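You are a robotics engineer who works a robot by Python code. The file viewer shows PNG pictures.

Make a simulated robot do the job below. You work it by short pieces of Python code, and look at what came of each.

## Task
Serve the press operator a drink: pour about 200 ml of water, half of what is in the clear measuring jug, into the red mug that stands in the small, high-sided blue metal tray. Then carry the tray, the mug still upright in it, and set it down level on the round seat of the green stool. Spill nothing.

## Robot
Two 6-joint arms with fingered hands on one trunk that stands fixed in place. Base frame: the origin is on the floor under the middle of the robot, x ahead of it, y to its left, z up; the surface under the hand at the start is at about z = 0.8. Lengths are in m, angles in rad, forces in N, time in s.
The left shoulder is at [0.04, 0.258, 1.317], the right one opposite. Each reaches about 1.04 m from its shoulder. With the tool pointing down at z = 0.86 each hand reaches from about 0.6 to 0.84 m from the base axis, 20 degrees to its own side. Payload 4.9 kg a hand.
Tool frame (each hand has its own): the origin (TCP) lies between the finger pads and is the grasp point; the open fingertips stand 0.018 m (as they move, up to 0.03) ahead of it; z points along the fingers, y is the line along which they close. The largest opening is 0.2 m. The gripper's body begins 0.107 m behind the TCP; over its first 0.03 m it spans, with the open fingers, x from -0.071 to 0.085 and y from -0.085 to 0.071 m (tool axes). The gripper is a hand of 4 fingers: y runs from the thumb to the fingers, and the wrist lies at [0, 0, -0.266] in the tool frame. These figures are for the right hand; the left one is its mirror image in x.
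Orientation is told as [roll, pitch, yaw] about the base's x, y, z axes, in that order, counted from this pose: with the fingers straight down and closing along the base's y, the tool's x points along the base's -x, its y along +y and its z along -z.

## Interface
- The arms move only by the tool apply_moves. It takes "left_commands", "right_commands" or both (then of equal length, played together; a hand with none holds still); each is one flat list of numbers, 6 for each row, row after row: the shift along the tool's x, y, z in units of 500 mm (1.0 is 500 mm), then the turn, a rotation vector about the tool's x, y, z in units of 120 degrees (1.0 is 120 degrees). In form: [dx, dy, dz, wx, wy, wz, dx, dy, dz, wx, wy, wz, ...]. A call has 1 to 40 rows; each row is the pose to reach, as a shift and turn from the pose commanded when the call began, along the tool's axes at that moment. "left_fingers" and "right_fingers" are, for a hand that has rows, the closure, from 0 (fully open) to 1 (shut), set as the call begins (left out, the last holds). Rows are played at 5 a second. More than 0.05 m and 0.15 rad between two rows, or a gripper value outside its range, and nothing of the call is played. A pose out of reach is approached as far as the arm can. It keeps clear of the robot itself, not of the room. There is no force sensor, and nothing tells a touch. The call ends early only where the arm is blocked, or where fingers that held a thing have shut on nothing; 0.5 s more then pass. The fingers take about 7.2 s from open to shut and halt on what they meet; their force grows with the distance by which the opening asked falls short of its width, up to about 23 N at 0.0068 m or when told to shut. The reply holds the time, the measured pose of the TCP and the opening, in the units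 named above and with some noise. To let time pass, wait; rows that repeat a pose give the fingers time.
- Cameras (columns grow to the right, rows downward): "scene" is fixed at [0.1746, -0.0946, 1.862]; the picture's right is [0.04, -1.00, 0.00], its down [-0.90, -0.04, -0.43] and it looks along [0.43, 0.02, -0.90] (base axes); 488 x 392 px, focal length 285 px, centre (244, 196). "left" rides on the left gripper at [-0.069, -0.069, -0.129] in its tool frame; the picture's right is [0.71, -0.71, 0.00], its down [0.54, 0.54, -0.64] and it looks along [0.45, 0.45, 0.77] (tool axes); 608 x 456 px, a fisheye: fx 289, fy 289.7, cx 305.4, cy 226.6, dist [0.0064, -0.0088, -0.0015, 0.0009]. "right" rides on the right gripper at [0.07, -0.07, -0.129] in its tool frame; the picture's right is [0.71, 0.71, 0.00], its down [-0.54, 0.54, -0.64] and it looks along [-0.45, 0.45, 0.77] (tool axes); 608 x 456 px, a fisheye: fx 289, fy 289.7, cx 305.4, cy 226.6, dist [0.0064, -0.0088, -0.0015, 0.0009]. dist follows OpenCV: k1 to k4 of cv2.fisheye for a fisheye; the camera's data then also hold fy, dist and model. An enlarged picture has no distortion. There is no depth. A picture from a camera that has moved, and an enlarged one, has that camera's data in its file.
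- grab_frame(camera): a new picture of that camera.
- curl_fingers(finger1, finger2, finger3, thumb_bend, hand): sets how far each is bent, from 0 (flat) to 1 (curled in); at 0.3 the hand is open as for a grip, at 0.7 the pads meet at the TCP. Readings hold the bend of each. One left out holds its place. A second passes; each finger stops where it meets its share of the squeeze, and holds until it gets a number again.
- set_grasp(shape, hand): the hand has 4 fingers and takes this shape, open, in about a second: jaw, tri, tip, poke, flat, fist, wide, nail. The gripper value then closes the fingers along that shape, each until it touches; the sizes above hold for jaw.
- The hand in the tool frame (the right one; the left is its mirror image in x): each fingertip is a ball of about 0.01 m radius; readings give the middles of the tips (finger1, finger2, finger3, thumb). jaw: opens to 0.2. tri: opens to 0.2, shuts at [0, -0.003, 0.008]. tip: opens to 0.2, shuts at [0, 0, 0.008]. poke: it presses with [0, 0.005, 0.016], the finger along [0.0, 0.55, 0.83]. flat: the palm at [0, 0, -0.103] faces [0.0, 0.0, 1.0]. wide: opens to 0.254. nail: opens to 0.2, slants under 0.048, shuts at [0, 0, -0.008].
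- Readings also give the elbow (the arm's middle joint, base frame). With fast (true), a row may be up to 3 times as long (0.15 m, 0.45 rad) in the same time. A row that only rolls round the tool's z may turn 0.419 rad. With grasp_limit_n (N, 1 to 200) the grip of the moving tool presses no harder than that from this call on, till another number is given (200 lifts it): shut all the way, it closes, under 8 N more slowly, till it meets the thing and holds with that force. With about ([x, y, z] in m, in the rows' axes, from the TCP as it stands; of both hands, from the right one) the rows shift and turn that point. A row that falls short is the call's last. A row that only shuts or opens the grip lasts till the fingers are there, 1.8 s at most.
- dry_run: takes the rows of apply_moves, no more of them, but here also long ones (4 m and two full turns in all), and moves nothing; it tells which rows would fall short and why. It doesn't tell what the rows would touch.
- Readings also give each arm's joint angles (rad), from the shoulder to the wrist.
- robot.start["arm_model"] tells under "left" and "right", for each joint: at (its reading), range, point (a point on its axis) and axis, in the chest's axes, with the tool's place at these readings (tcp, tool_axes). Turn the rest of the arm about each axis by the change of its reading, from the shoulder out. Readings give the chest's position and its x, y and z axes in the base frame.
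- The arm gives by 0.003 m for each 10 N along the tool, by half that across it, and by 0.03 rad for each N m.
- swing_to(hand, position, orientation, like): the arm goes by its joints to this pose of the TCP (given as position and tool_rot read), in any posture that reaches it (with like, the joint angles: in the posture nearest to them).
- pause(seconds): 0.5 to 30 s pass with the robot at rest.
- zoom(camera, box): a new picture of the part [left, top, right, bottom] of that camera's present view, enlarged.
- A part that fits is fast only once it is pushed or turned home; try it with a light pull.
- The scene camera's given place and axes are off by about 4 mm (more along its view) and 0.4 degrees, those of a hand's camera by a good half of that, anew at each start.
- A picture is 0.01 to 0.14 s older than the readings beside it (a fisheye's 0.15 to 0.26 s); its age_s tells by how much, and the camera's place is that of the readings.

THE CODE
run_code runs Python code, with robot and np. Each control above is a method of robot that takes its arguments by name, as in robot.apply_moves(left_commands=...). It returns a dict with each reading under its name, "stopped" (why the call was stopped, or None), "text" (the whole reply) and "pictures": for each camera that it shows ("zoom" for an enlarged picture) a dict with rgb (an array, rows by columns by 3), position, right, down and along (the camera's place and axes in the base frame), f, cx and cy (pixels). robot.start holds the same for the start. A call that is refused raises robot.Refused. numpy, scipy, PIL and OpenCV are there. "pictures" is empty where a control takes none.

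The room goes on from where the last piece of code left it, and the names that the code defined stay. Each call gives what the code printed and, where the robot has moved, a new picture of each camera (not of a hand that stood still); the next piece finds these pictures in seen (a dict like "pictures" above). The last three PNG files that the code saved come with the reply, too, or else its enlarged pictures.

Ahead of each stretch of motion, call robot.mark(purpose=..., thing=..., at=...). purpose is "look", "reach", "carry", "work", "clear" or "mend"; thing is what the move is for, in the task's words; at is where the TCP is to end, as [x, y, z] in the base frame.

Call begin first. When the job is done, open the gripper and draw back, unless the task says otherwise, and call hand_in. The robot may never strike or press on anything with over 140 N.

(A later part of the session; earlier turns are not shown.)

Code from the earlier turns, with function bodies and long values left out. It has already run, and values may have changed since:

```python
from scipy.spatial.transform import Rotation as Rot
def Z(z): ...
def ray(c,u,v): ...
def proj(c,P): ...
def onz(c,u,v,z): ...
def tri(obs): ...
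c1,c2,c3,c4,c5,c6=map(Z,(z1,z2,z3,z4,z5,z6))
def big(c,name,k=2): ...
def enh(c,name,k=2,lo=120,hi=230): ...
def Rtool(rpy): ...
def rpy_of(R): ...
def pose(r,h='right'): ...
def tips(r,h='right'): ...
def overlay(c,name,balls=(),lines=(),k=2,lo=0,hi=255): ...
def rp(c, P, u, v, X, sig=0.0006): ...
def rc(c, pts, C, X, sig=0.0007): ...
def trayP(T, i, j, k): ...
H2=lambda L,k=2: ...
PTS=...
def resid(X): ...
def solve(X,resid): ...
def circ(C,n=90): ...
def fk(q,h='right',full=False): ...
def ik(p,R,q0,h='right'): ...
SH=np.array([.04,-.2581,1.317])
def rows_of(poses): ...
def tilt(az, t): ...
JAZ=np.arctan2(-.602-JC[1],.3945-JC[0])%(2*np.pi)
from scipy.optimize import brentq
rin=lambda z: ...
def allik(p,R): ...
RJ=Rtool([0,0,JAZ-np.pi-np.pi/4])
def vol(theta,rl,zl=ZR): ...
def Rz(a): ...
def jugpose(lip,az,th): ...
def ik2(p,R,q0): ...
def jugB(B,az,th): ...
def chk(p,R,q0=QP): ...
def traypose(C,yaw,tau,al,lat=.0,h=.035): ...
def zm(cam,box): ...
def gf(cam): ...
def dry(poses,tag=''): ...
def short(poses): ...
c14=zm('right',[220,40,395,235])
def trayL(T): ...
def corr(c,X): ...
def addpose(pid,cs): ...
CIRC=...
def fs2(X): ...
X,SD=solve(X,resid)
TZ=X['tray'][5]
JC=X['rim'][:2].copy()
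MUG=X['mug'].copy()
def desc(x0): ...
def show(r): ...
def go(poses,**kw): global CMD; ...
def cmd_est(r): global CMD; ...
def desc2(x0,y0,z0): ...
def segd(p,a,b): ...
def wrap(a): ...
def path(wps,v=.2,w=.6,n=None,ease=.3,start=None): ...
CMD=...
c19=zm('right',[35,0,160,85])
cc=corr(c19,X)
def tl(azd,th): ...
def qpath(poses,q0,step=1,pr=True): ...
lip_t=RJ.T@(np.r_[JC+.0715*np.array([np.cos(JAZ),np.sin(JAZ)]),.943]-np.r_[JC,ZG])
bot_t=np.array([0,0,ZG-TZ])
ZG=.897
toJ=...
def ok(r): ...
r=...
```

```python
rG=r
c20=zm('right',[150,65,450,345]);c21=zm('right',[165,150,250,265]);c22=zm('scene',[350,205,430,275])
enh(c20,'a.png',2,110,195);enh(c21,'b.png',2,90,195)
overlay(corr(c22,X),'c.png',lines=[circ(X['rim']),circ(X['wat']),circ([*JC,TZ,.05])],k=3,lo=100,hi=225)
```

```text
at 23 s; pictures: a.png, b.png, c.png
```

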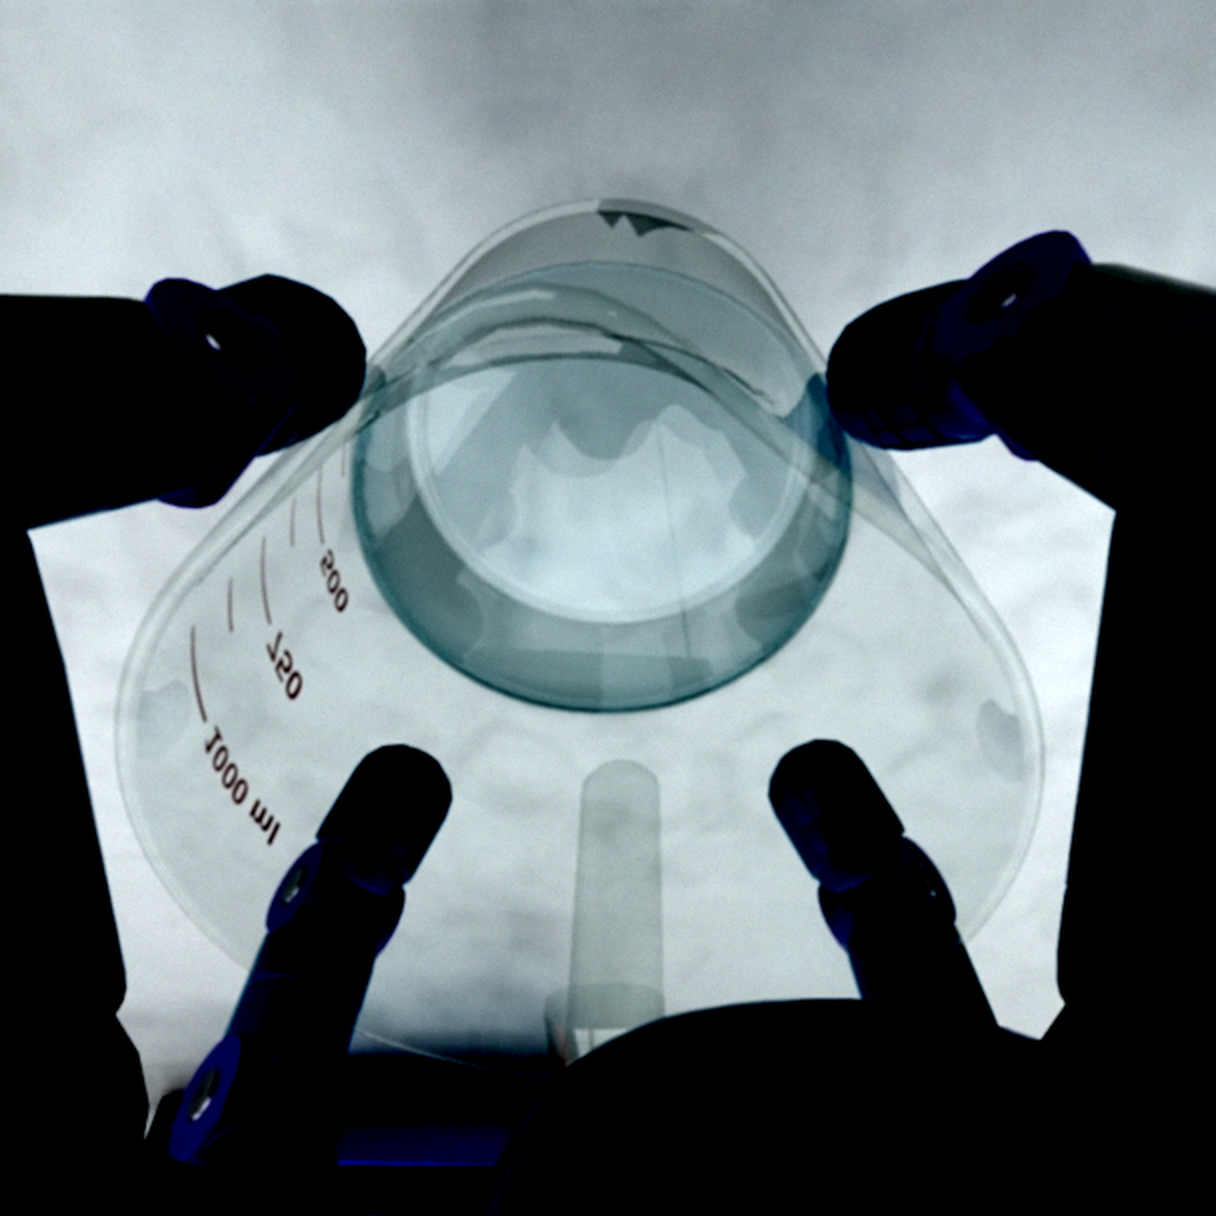

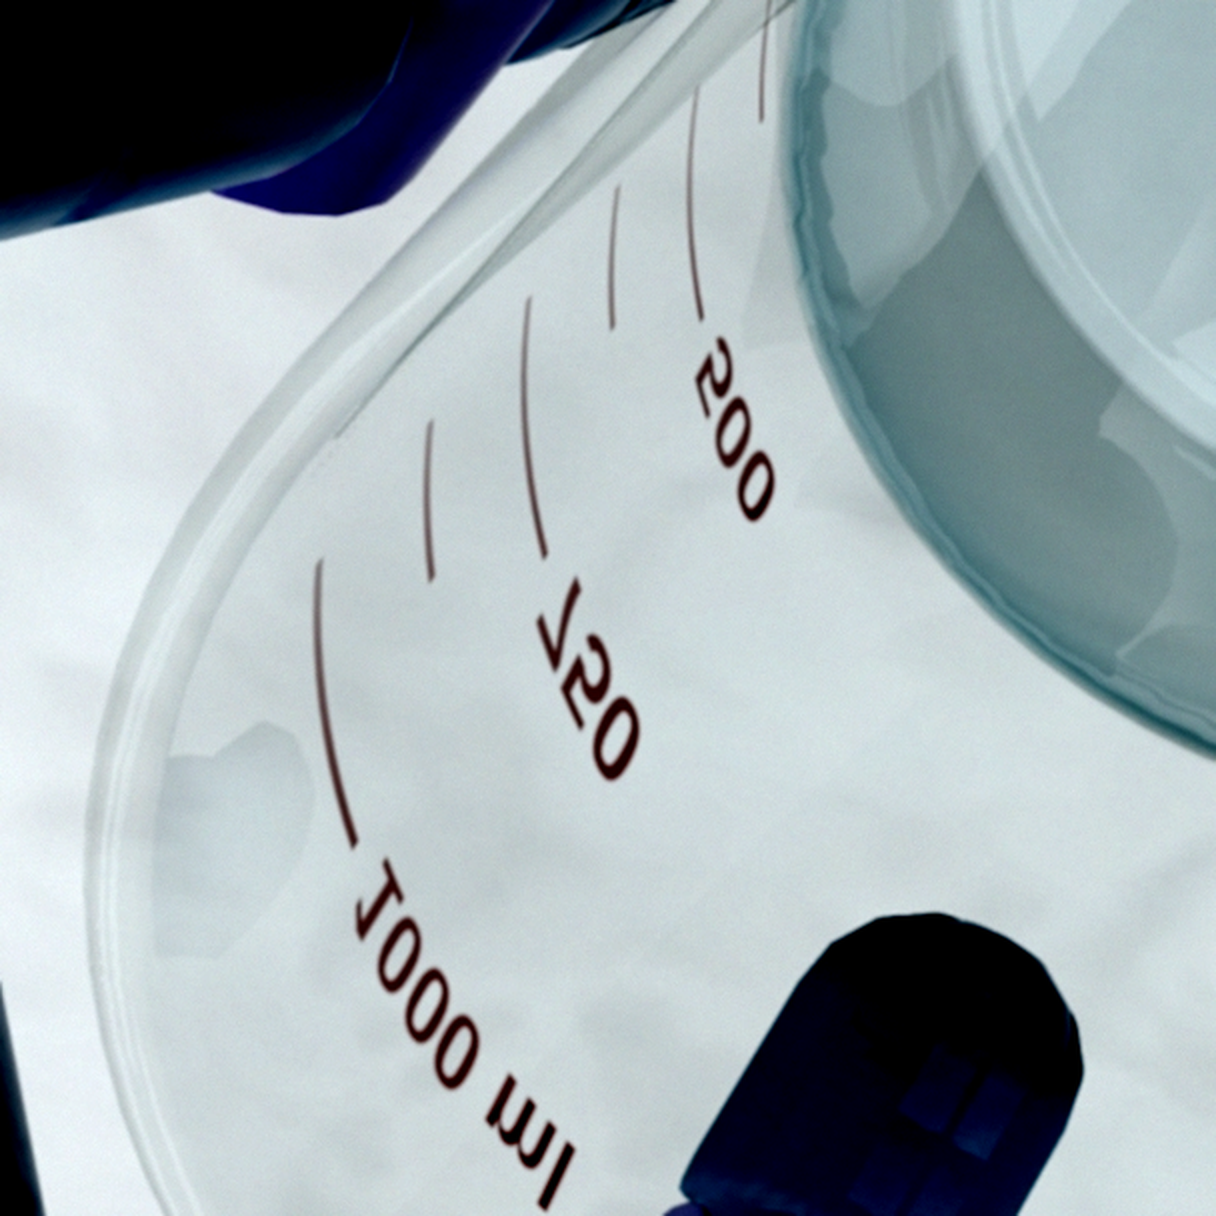

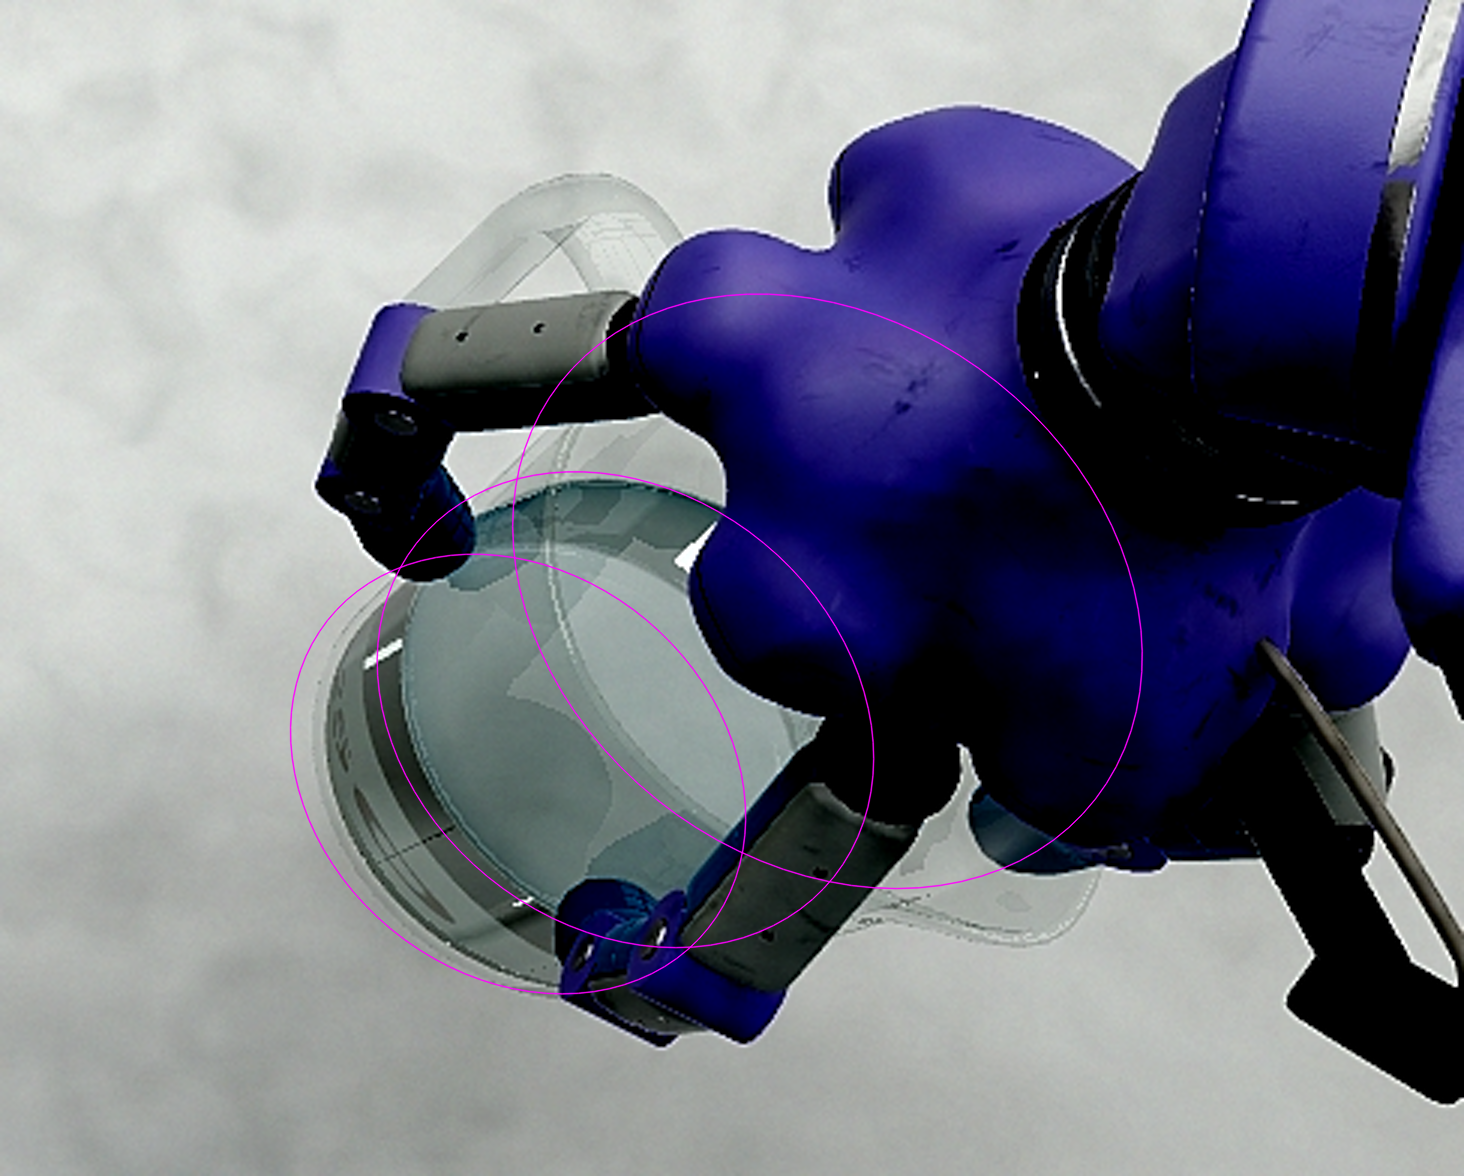

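```python
ML=[1000,875,750,625,500,375]
def marks(c,L,k=2):
    out=[]
    for i,ab in enumerate(L):
        for j,uv in enumerate(ab):
            if uv: out.append((c,uv[0]/k,uv[1]/k,('m',i,0 if j==0 else(2 if i%2==0 else 1))))
    return out
JO={'j0':{'pts':marks(c1,[((711,428),(692,371)),((686,440),(679,408)),((661,451),(643,397)),((635,464),(628,433)),((610,475),(594,422)),((584,487),(578,460))])
   +marks(c14,[((205,510),(200,634)),((229,486),(221,552)),(None,(244,576)),((273,440),(264,502)),((293,420),(283,522)),(None,(303,456))])
   +[(c,u_,v_,('lip',)) for c,u_,v_ in PTS['spout']]+[(c14,600/2,893/2,('hd',))],
   'rim':[(c,p) for c,p,n in CIRC if n=='rim'],'wat':[(c,p) for c,p,n in CIRC if n=='wat'],'bot':[(c1,H2([(291,730),(310,825),(380,925),(470,980),(560,994)],3))]},
 'jG':{'pts':marks(c21,[((321,560),(355,846)),((432,420),(432,580)),((530,297),(545,556)),((619,185),(613,329)),((697,88),(702,319)),(None,(762,122))])+[(c20,540/2,279/2,('lip',)),(c20,621/2,759/2,('hd',))],
   'rim':[(c20,H2([(115,730),(135,835),(185,915),(240,968),(975,930),(1025,850),(1046,760),(1030,670)])),(c22,H2([(544,545),(556,630),(590,705),(640,770),(700,830)],3))],
   'wat':[(c20,H2([(351,480),(372,570),(430,650),(510,698),(600,714),(700,696),(780,645),(835,570),(854,490),(600,262)])),(c22,H2([(402,680),(420,765),(470,850),(520,897),(600,479),(680,492)],3))],
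   'bot':[(c20,H2([(610,197),(540,208),(690,214)])),(c22,H2([(313,740),(335,835),(400,928),(480,980)],3))]}}
J={'h':np.array([.1215,.1085,.0954,.0812,.0674,.0525]),'phi':np.radians([68.5,80,90.]),'cone':np.array([.048,.068]),'rim':np.array([.145,.0604]),'lip':np.array([.072,.148]),'hd':np.array([-.09,.045]),'bot':np.array([.05]),
   'j0':np.r_[JC,TZ,0,0,0,.8503],'jG':np.r_[JC+[-.002,-.004],TZ,0,0,0,.8503],'pG':np.zeros(6)}
def jR(v): return Rot.from_rotvec(v[3:6]).as_matrix()@Rz(JAZ)
def jpt(J,key):
    if key[0]=='m':
        h=J['h'][key[1]];rr=J['cone'][0]+J['cone'][1]*h+.002;a=J['phi'][key[2]];return np.array([rr*np.cos(a),rr*np.sin(a),h])
    return np.array([J[key[0]][0],0,J[key[0]][1]])
_rc={}
def cray(c,u_,v_):
    k=(id(c),u_,v_)
    if k not in _rc:_rc[k]=ray(corr(c,X),u_,v_)
    return _rc[k]
def jres1(J,k):
    O=JO[k];v=J[k];R=jR(v);t=v[:3];r=[]
    for c,u_,v_,key in O.get('pts',[]):
        o,d=cray(c,u_,v_);q=t+R@jpt(J,key)-o;r+=list((q-d*(q@d))/(.0004 if key[0]=='m' else .001))
    for n in('rim','bot'):
        h,rad=J['rim'] if n=='rim' else(.002,J['bot'][0])
        for c,L in O.get(n,[]):
            for u_,v_ in L:
                o,d=cray(c,u_,v_);o=R.T@(o-t);d=R.T@d;P=o+d*(h-o[2])/d[2];r.append((np.hypot(*P[:2])-rad)/.0006)
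    for c,L in O.get('wat',[]):
        for u_,v_ in L:
            o,d=cray(c,u_,v_);P=R.T@(o+d*(v[6]-o[2])/d[2]-t);r.append((np.hypot(*P[:2])-J['cone'][0]-J['cone'][1]*P[2])/.0006)
    return np.array(r)
def jres(J): return np.concatenate([jres1(J,k) for k in JO]+[J['j0'][3:5]/.001,[(J['j0'][2]-TZ)/.001],J['pG']])
J,JS=solve(J,jres)
for k in J: print(k,J[k],JS[k])
def cv(h0,h1):
    zz=np.linspace(h0,h1,200);return np.trapezoid(np.pi*(J['cone'][0]+J['cone'][1]*zz)**2,zz)*1e6
print([round(cv(.004,h)) for h in J['h']],cv(.004,J['j0'][6]-J['j0'][2]))
pg,Rg=pose(rG);print('lip in tool',Rg.T@(J['jG'][:3]+jR(J['jG'])@jpt(J,('lip',))-pg))
```

```text
rms 0.8281149617680528 max 3.3686222206573646
h [0.1226 0.1097 0.0959 0.082  0.0678 0.0528] [0.0012 0.0012 0.0012 0.0012 0.0012 0.0012]
phi [1.1973 1.3699 1.5058] [0.008  0.0083 0.0082]
cone [0.0485 0.0675] [0.0003 0.0043]
rim [0.1455 0.0604] [0.0012 0.0001]
lip [0.0723 0.1497] [0.0006 0.0023]
hd [-0.0906  0.0287] [0.0038 0.0057]
bot [0.0515] [0.0005]
j0 [ 0.463  -0.5801  0.7944  0.0001  0.0001  0.0058  0.8492] [0.0002 0.0001 0.0011 0.001  0.001  0.0073 0.0005]
jG [ 0.4622 -0.586   0.7947 -0.0009 -0.0104  0.0289  0.8492] [0.0004 0.0003 0.0012 0.0033 0.0051 0.0078 0.0005]
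pG [0. 0. 0. 0. 0. 0.] [1. 1. 1. 1. 1. 1.]
[1041, 912, 779, 649, 520, 390] 407.21520222280964
lip in tool [ 0.0501 -0.059  -0.0473]
at 23 s; pictures: none, as the robot has not moved
```

```python
def set_inhand(v,p,R):
    global JT,JRT,lip_t,bot_t
    JT=R.T@(v[:3]-p);JRT=R.T@jR(v);lip_t=JT+JRT@jpt(J,('lip',));bot_t=JT
set_inhand(J['jG'],pg,Rg)
def jugR(azd,th): a=np.radians(azd);return tilt(a+np.pi,np.radians(th))@Rz(a)@JRT.T
def jugL(back,h,azd,th,lat=0):
    a=np.radians(azd);R=jugR(azd,th);return MUG[:3]+[-back*np.cos(a)-lat*np.sin(a),-back*np.sin(a)+lat*np.cos(a),h]-R@lip_t,R
def jugB(B,azd,th): R=jugR(azd,th);return np.array(B)-R@bot_t,R
aa=np.linspace(0,2*np.pi,48,endpoint=False)
JPTS=np.vstack([np.c_[(.0515+.061*h)*np.cos(aa),(.0515+.061*h)*np.sin(aa),np.full(48,h)] for h in np.linspace(0,.146,30)]+[[[.0723,0,.148],[.066,0,.135]]])
def dbox(P,c,yaw,half):
    q=np.abs((P-c)@Rz(yaw))-half;return np.linalg.norm(np.maximum(q,0),axis=1)+np.minimum(q.max(1),0)
def dcyl(P,c,rad,z0,z1):
    q=np.c_[np.linalg.norm(P[:,:2]-c,axis=1)-rad,np.abs(P[:,2]-(z0+z1)/2)-(z1-z0)/2];return np.linalg.norm(np.maximum(q,0),axis=1)+np.minimum(q.max(1),0)
T=X['tray'].copy();ua=np.array([np.cos(T[2]),np.sin(T[2]),0]);ul=np.array([-ua[1],ua[0],0]);TC=np.r_[T[:2],TZ]
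def obst(P):
    return np.c_[dcyl(P,MUG[:2],.04,TZ,MUG[2]),dbox(P,TC+[0,0,.022],T[2],np.array([.045,.06,.022])),dbox(P,TC+.153*ul+.01*ua+[0,0,.022],T[2],np.array([.045,.06,.022])),dbox(P,TC-.296*ul+[0,0,.034],T[2],np.array([.013,.2,.034])),P[:,2]-TZ]
def clr(p,R):
    a=obst(p+(JT+JPTS@JRT.T)@R.T).min(0)
    H=np.array([[.08,-.08,-.145],[.072,-.072,-.132],[.09,0,-.055],[0,-.095,-.055],[.08,0,-.012],[0,-.083,-.012]]);b=(obst(p+H@R.T)-np.array([.018,.014,.018,.018,.015,.015])[:,None]).min()
    return np.round(np.r_[a,b]*1000)
AZ=190
carry=path([jugB([.472,-.586,.825],199.5,0.5),jugB([.55,-.585,.875],200,10),jugB([.67,-.57,.925],200,26),jugB([.79,-.545,.955],197,40),jugB([.885,-.525,.95],193,45),jugL(.02,.06,AZ,47.5),jugL(.014,.032,AZ,49.5)],v=.12,w=.25,n=40,ease=.35)
Q=qpath(carry,r['right_joint angles'],pr=False)
for i in range(0,40,2): print(i,carry[i][0],Q[i][[1,3,4,5,8]],clr(*carry[i]))
dry(carry)
for th in(54,58,62,66,70): print(th,clr(*jugL(.014,.02,AZ,th)),chk(*jugL(.014,.02,AZ,th)))
```

```text
min [-0.0576  0.3854  0.      0.3406 -2.8089  0.9587  1.3582  0.      0.5529] 
max [ 1.1602  1.196   0.      1.72   -2.535   2.0717  1.5663  0.      0.7707]
0 [ 0.4629 -0.5802  0.8971] [ 1.1882  1.7179 -2.5717  1.9077  0.5534] [271. 265. 276. 331.  -0.  99.]
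2 [ 0.4635 -0.5802  0.8997] [ 1.1909  1.7188 -2.571   1.9128  0.5532] [271. 265. 276. 331.   2. 102.]
4 [ 0.4661 -0.5802  0.9087] [ 1.196   1.72   -2.575   1.9364  0.5529] [269. 263. 274. 329.  12. 111.]
6 [ 0.4731 -0.5805  0.9253] [ 1.1821  1.7126 -2.6172  2.0085  0.5549] [263. 257. 268. 323.  28. 127.]
8 [ 0.4912 -0.5819  0.9462] [ 1.1513  1.6876 -2.6657  2.0717  0.5616] [245. 238. 250. 304.  47. 146.]
10 [ 0.5239 -0.5848  0.9689] [ 1.1376  1.6505 -2.621   2.0141  0.5713] [205. 201. 215. 264.  65. 163.]
12 [ 0.5571 -0.5849  0.9879] [ 1.1013  1.6092 -2.6022  1.9662  0.582 ] [164. 168. 184. 226.  81. 176.]
14 [ 0.589  -0.5832  1.004 ] [ 1.0641  1.5693 -2.5747  1.9022  0.592 ] [127. 144. 161. 194.  94. 186.]
16 [ 0.6219 -0.5804  1.0162] [ 1.0161  1.5245 -2.5554  1.8308  0.603 ] [ 97. 130. 145. 166. 105. 192.]
18 [ 0.658  -0.5756  1.0257] [ 0.9559  1.4738 -2.5425  1.7458  0.6151] [ 80. 122. 133. 141. 115. 196.]
20 [ 0.6966 -0.5668  1.0335] [ 0.8861  1.4246 -2.5377  1.6478  0.6264] [ 75. 106. 118. 122. 123. 178.]
22 [ 0.7377 -0.5569  1.0358] [ 0.7902  1.3544 -2.5938  1.579   0.6419] [ 40.  86. 104. 105. 127. 146.]
24 [ 0.783  -0.545   1.0312] [ 0.6782  1.2485 -2.6797  1.5096  0.6638] [ 26.  80. 101.  96. 124. 114.]
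26 [ 0.8285 -0.5332  1.0231] [ 0.575   1.0986 -2.7507  1.4272  0.6917] [ 19.  73.  96.  96. 117.  88.]
28 [ 0.88   -0.5207  1.0107] [ 0.4727  0.8453 -2.8055  1.3041  0.7299] [ 38.  76.  99. 113. 105.  70.]
30 [ 0.9173 -0.5117  0.9949] [ 0.408   0.5473 -2.7946  1.1368  0.7598] [ 51.  89. 110. 123.  89.  58.]
32 [ 0.9299 -0.5087  0.9796] [ 0.3856  0.3437 -2.7384  1.005   0.7706] [ 47.  86. 107. 120.  74.  48.]
34 [ 0.9277 -0.5091  0.9648] [ 0.3879  0.3678 -2.6917  0.9724  0.7698] [ 34.  74.  96. 111.  60.  36.]
36 [ 0.9244 -0.5097  0.9552] [ 0.3923  0.41   -2.6612  0.9615  0.768 ] [ 25.  65.  89. 103.  51.  28.]
38 [ 0.9233 -0.5099  0.9525] [ 0.3937  0.4224 -2.6528  0.9588  0.7674] [ 22.  62.  86. 101.  49.  25.]
 every row is in reach
54 [15. 58. 83. 96. 47. 21.] (array([ 0.9641,  0.4078,  0.    ,  0.5369, -2.5374,  0.9058,  1.3468]), 0.0, np.float64(0.761))
58 [17. 62. 86. 98. 56. 20.] (array([ 0.8898,  0.4225,  0.    ,  0.6334, -2.4458,  0.866 ,  1.3412]), 0.0, np.float64(0.753))
62 [19. 66. 90. 99. 66. 20.] (array([ 0.8293,  0.4358,  0.    ,  0.7026, -2.3417,  0.8147,  1.3191]), 0.0, np.float64(0.746))
66 [ 19.  70.  93. 101.  76.  20.] (array([ 0.7776,  0.4474,  0.    ,  0.7538, -2.2243,  0.7584,  1.2786]), 0.0, np.float64(0.741))
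70 [ 19.  73.  96. 102.  86.  20.] (array([ 0.7329,  0.4572,  0.    ,  0.7908, -2.091 ,  0.7017,  1.2154]), 0.0, np.float64(0.737))
at 23 s; pictures: scene
```

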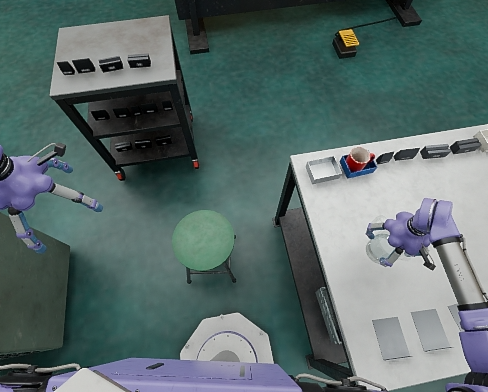

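```python
GRASP=(CMD[0].copy(),CMD[1].copy())
p1=path([jugB([.472,-.586,.825],199.5,0.5),jugB([.55,-.585,.878],200,10),jugB([.70,-.565,.94],200,30)],v=.11,w=.25,ease=.35)
dry(p1);print(len(p1))
robot.mark(purpose='carry',thing='clear measuring jug',at=jugL(.014,.032,188,49.5)[0].tolist())
r=go(p1)
c23=zm('right',[150,65,450,345]);c24=zm('right',[165,150,250,265])
def jug_lines(v,wz=None):
    R=jR(v);t=v[:3];L=[circ([0,0,J['rim'][0],J['rim'][1]])@R.T+t,circ([0,0,.002,J['bot'][0]])@R.T+t]
    for i in range(6): L.append(np.array([jpt(J,('m',i,0)),jpt(J,('m',i,2 if i%2==0 else 1))])@R.T+t)
    lp=jpt(J,('lip',));L.append(np.array([lp+[0,-.003,0],lp+[0,.003,0]])@R.T+t)
    if wz is not None:
        a=np.linspace(0,2*np.pi,181);n=R[2];cs=n[0]*np.cos(a)+n[1]*np.sin(a);h=(wz-t[2]-J['cone'][0]*cs)/(n[2]+J['cone'][1]*cs);rr=J['cone'][0]+J['cone'][1]*h
        P=np.c_[rr*np.cos(a),rr*np.sin(a),h];L.append(P[(h>.004)]@R.T+t)
    return L
def jvol(v,wz):
    n=jR(v)[2];hh=np.linspace(.004,.146,500);rr=J['cone'][0]+J['cone'][1]*hh;a=np.clip(-(wz-v[2]-n[2]*hh)/max(np.hypot(n[0],n[1]),.01)/rr,-1,1)
    return np.trapezoid(rr*rr*(np.arccos(a)-a*np.sqrt(1-a*a)),hh)*1e6/1.04
def jlevel(v,V): return brentq(lambda w:jvol(v,w)-V,v[2]-.06,v[2]+.2)
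def jpred(r):
    p,R=pose(r);return np.r_[p+R@JT,Rot.from_matrix(R@JRT@Rz(JAZ).T).as_rotvec(),0]
v=jpred(r);L=jug_lines(v,jlevel(v,392))
overlay(corr(c23,X),'a.png',lines=L);overlay(corr(c24,X),'b.png',lines=L)
```

```text
every row is in reach
19
t 27.4 stopped None p [ 0.6559 -0.5775  1.0316] err [ 1.495  -0.6852  1.0854] roterr [ 0.0006  0.0014 -0.002 ] 
 q [0.426, 0.963, 0.0, 1.475, -2.546, 1.77, 1.431] w 0.11 bend [0.49, 0.51, 0.49, 0.46] 
 tips [[0.0623, -0.0027, 0.0088], [-0.0002, 0.0576, 0.0068], [-0.0629, -0.0027, 0.0082], [-0.0003, -0.0683, 0.0065]]
at 27 s; pictures: scene, right, a.png, b.png
```

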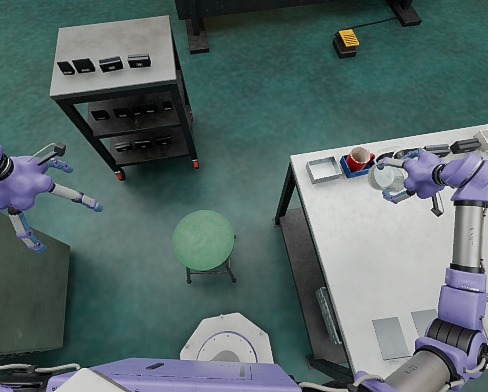

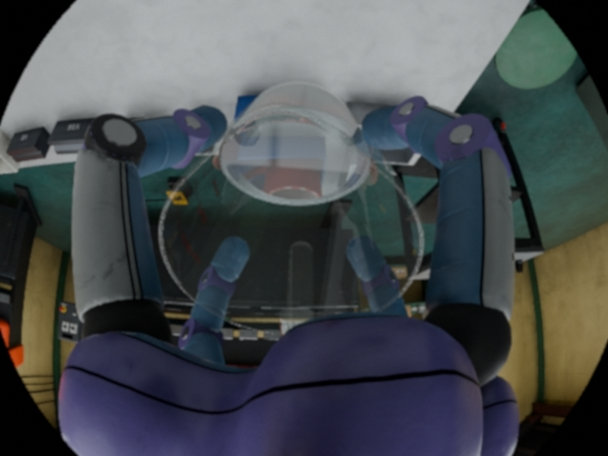

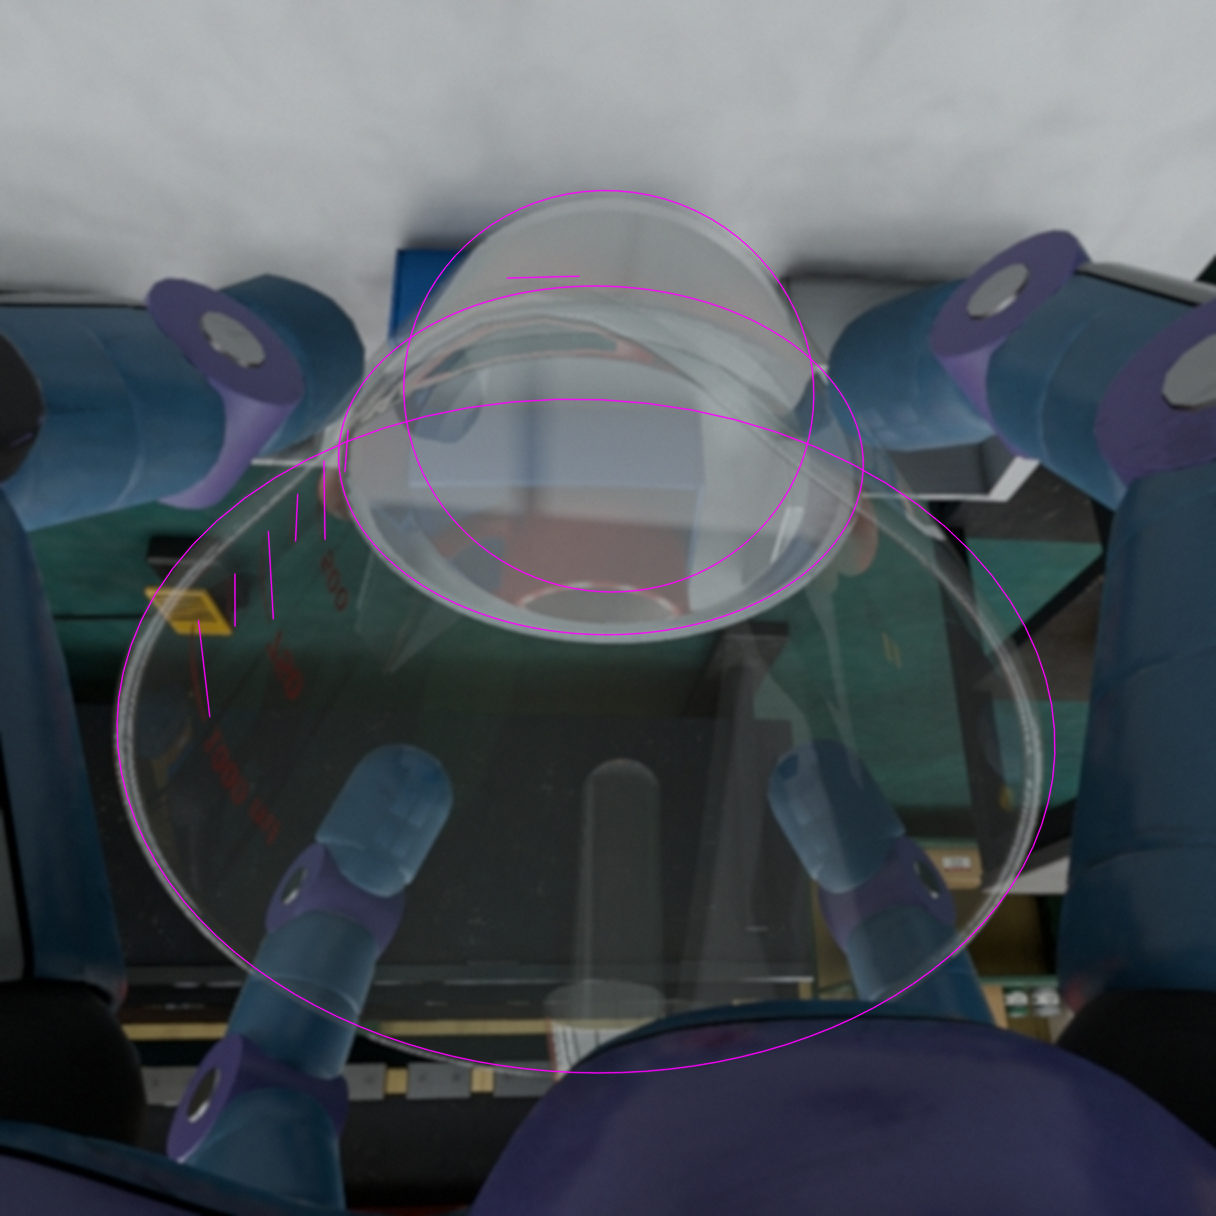

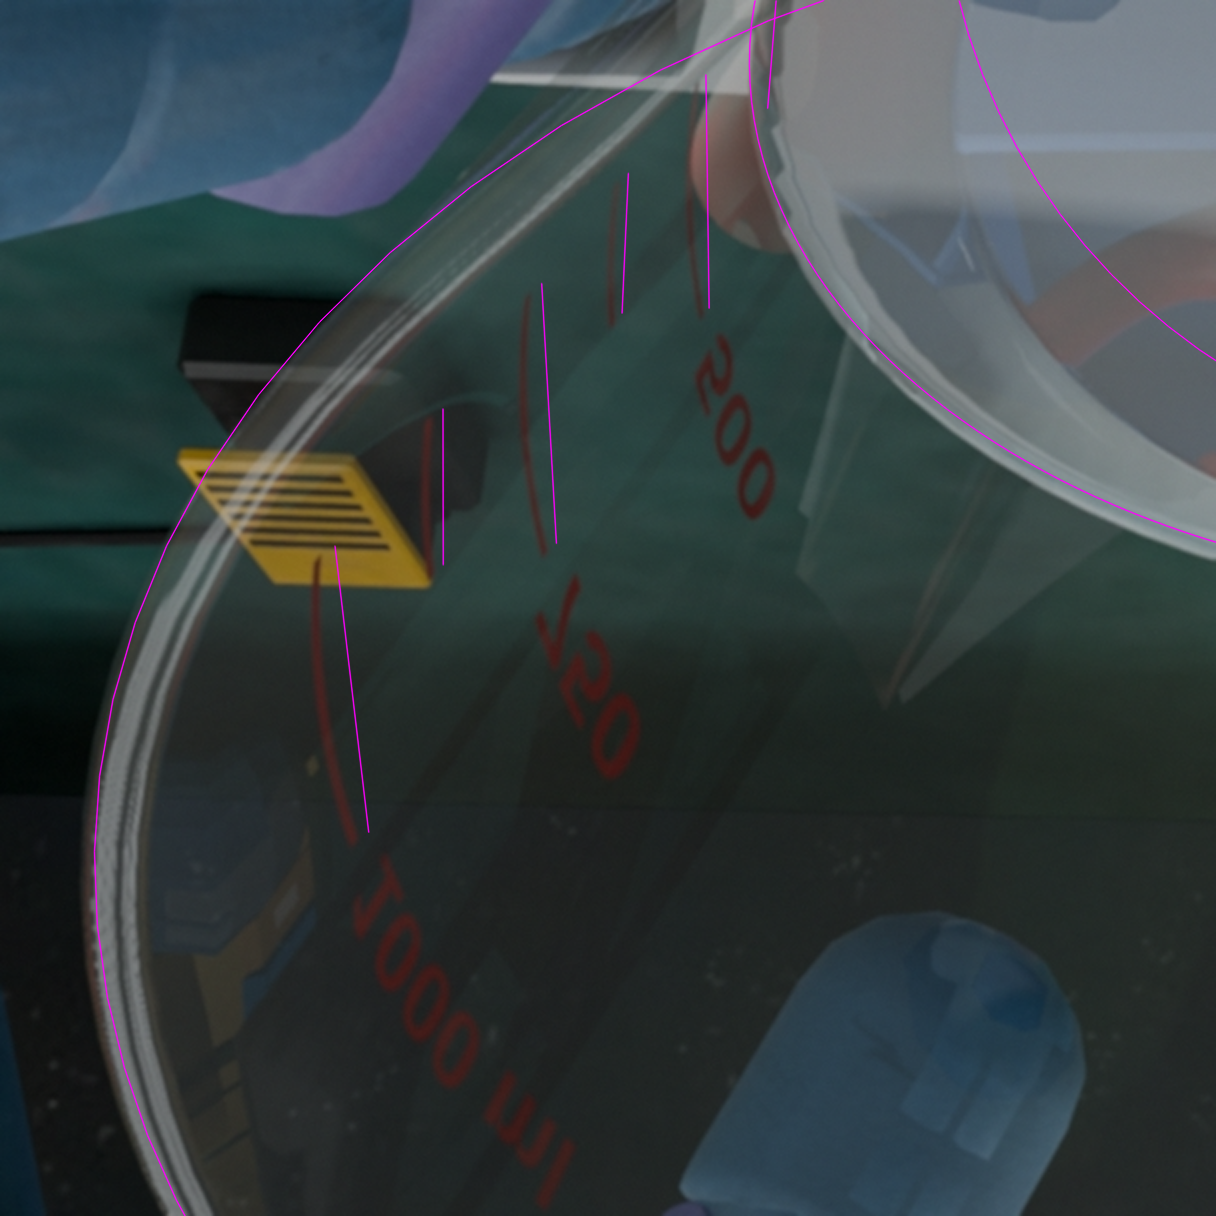

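```python
def camMR(c):
    cc=corr(c,X);return cc['position'],np.c_[cc['right'],cc['down'],cc['along']]
o_,M_=camMR(c21);JCt=M_.T@(J['jG'][:3]-o_);JCR=M_.T@jR(J['jG'])
def jpredc(c):
    o,M=camMR(c);return np.r_[o+M@JCt,Rot.from_matrix(M@JCR@Rz(JAZ).T).as_rotvec(),0]
AZ=188
p2=path([jugB([.79,-.547,.962],197,40),jugB([.885,-.527,.955],193,45),jugL(.012,.06,AZ,47.5),jugL(.014,.028,AZ,50)],v=.1,w=.2,ease=.35)
Q=qpath(p2,r['right_joint angles'],pr=False);print(np.min([clr(*a) for a in p2],axis=0),len(p2));dry(p2)
r=go(p2)
c23=zm('right',[150,0,450,260]);c25=zm('scene',[320,95,415,185])
v=jpredc(c23);L=jug_lines(v,jlevel(v,392));print('tilt',np.degrees(np.arccos(jR(v)[2,2])),'lip',v[:3]+jR(v)@jpt(J,('lip',))-MUG[:3],jlevel(v,392)-MUG[2])
overlay(corr(c23,X),'a.png',lines=L+[circ(MUG)]);overlay(corr(c25,X),'b.png',lines=L+[circ(MUG)],k=3)
```

```text
min [ 0.4218  0.3919  0.      0.4588 -2.8272  0.9341  1.4172  0.      0.6143] 
max [ 1.0627  0.9662  0.      1.4772 -2.5295  1.7654  1.4838  0.      0.7655]
[19. 59. 86. 96. 46. 24.] 26
 every row is in reach
t 33.0 stopped None p [ 0.9237 -0.513   0.9498] err [-0.0174  0.365   0.6352] roterr [-0.0049 -0.0003 -0.0007] 
 q [1.025, 0.393, 0.0, 0.482, -2.676, 0.942, 1.426] w 0.11 bend [0.49, 0.51, 0.49, 0.46] 
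 tips [[0.0623, -0.0027, 0.0088], [-0.0002, 0.0576, 0.0068], [-0.0629, -0.0027, 0.0082], [-0.0003, -0.0683, 0.0065]]
tilt 50.12185215135123 lip [0.0135 0.002  0.0296] 0.02256032604839464
at 33 s; pictures: scene, right, a.png, b.png
```

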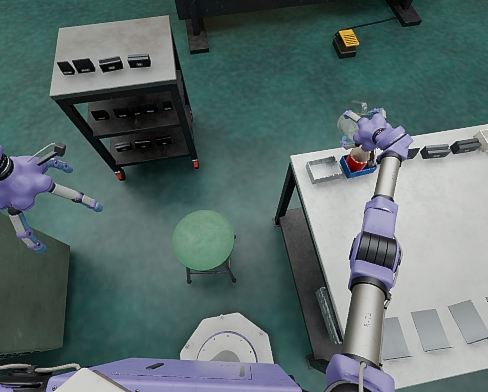

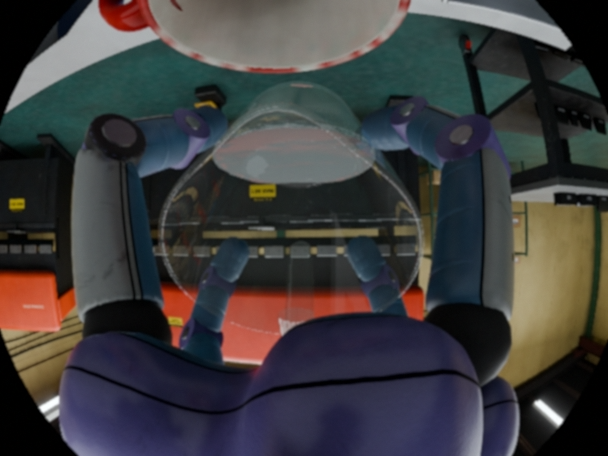

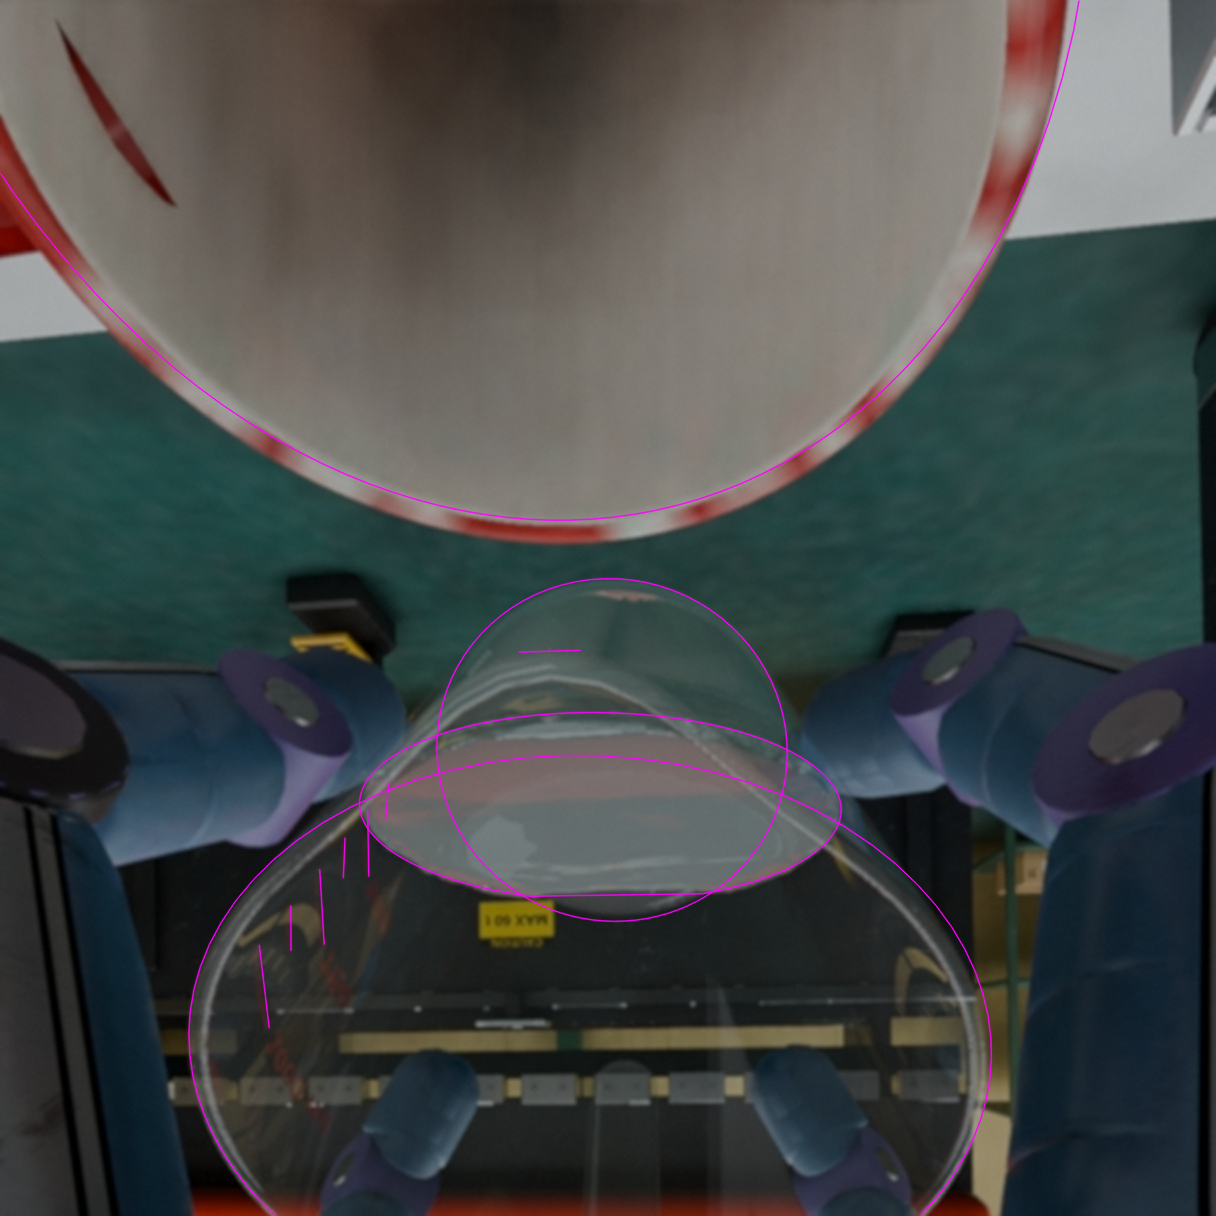

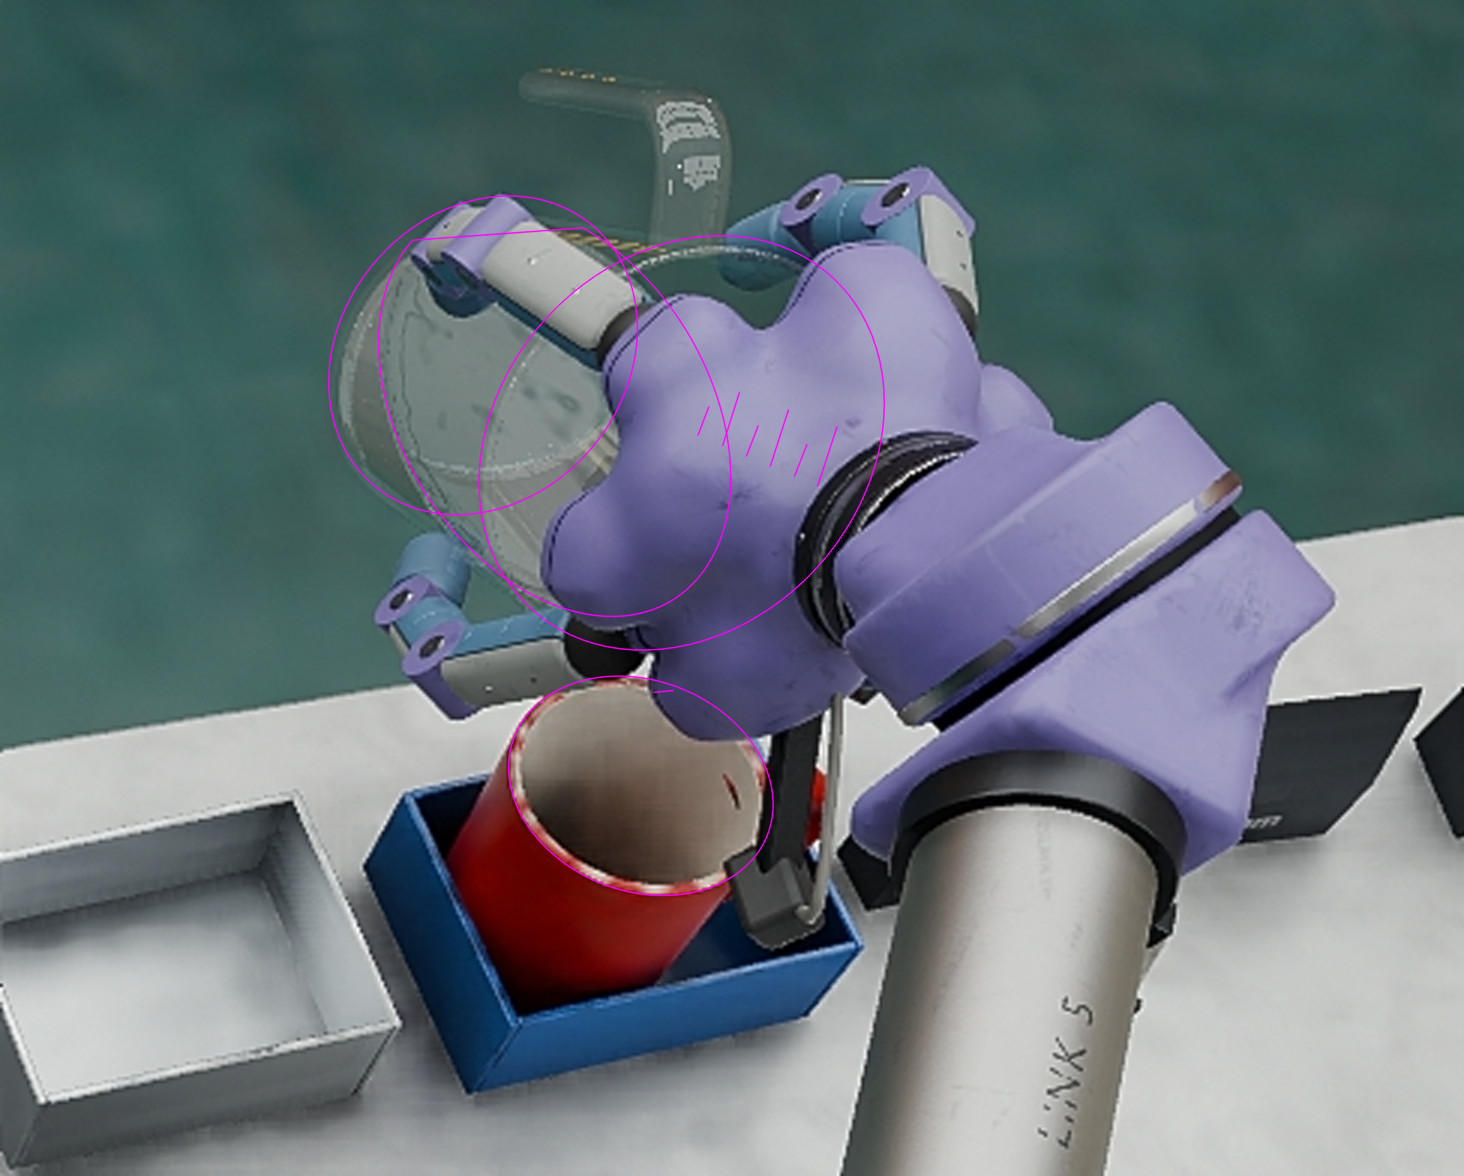

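```python
m0=zm('scene',[335,135,385,180]);h0=zm('right',[120,0,440,80])
def tipto(a0,a1,n,hold=0):
    out=[]
    for i in range(1,n+1):
        x=i/n;x=x*x*(3-2*x);a=np.array(a0)+(np.array(a1)-np.array(a0))*x;out.append(jugL(a[0],a[1],AZ,a[2]))
    return out+[out[-1]]*hold
robot.mark(purpose='work',thing='pour water from the jug into the red mug',at=jugL(.009,.024,AZ,63)[0].tolist())
r=go(tipto((.014,.028,50),(.009,.024,59),17,6))
def look():
    global m1,h1,c23
    m1=zm('scene',[335,135,385,180]);h1=zm('right',[120,0,440,80]);c23=zm('right',[190,60,400,200])
    v=jpredc(c23);print('tilt',np.degrees(np.arccos(jR(v)[2,2])),'lip',v[:3]+jR(v)@jpt(J,('lip',))-MUG[:3])
    big(m1,'a.png',2);big(h1,'b.png',2);big(c23,'c.png',2)
look()
```

```text
t 38.4 stopped None p [ 0.9139 -0.5148  0.9584] err [0.5507 0.0221 0.1057] roterr [-0.0026  0.0015 -0.0061] 
 q [0.833, 0.431, 0.0, 0.731, -2.482, 0.852, 1.438] w 0.11 bend [0.49, 0.51, 0.49, 0.46] 
 tips [[0.0623, -0.0027, 0.0088], [-0.0002, 0.0576, 0.0068], [-0.0625, -0.0026, 0.0074], [-0.0003, -0.0683, 0.0065]]
tilt 59.210788871009335 lip [0.0088 0.0009 0.0259]
at 39 s; pictures: scene, right, a.png, b.png, c.png
```

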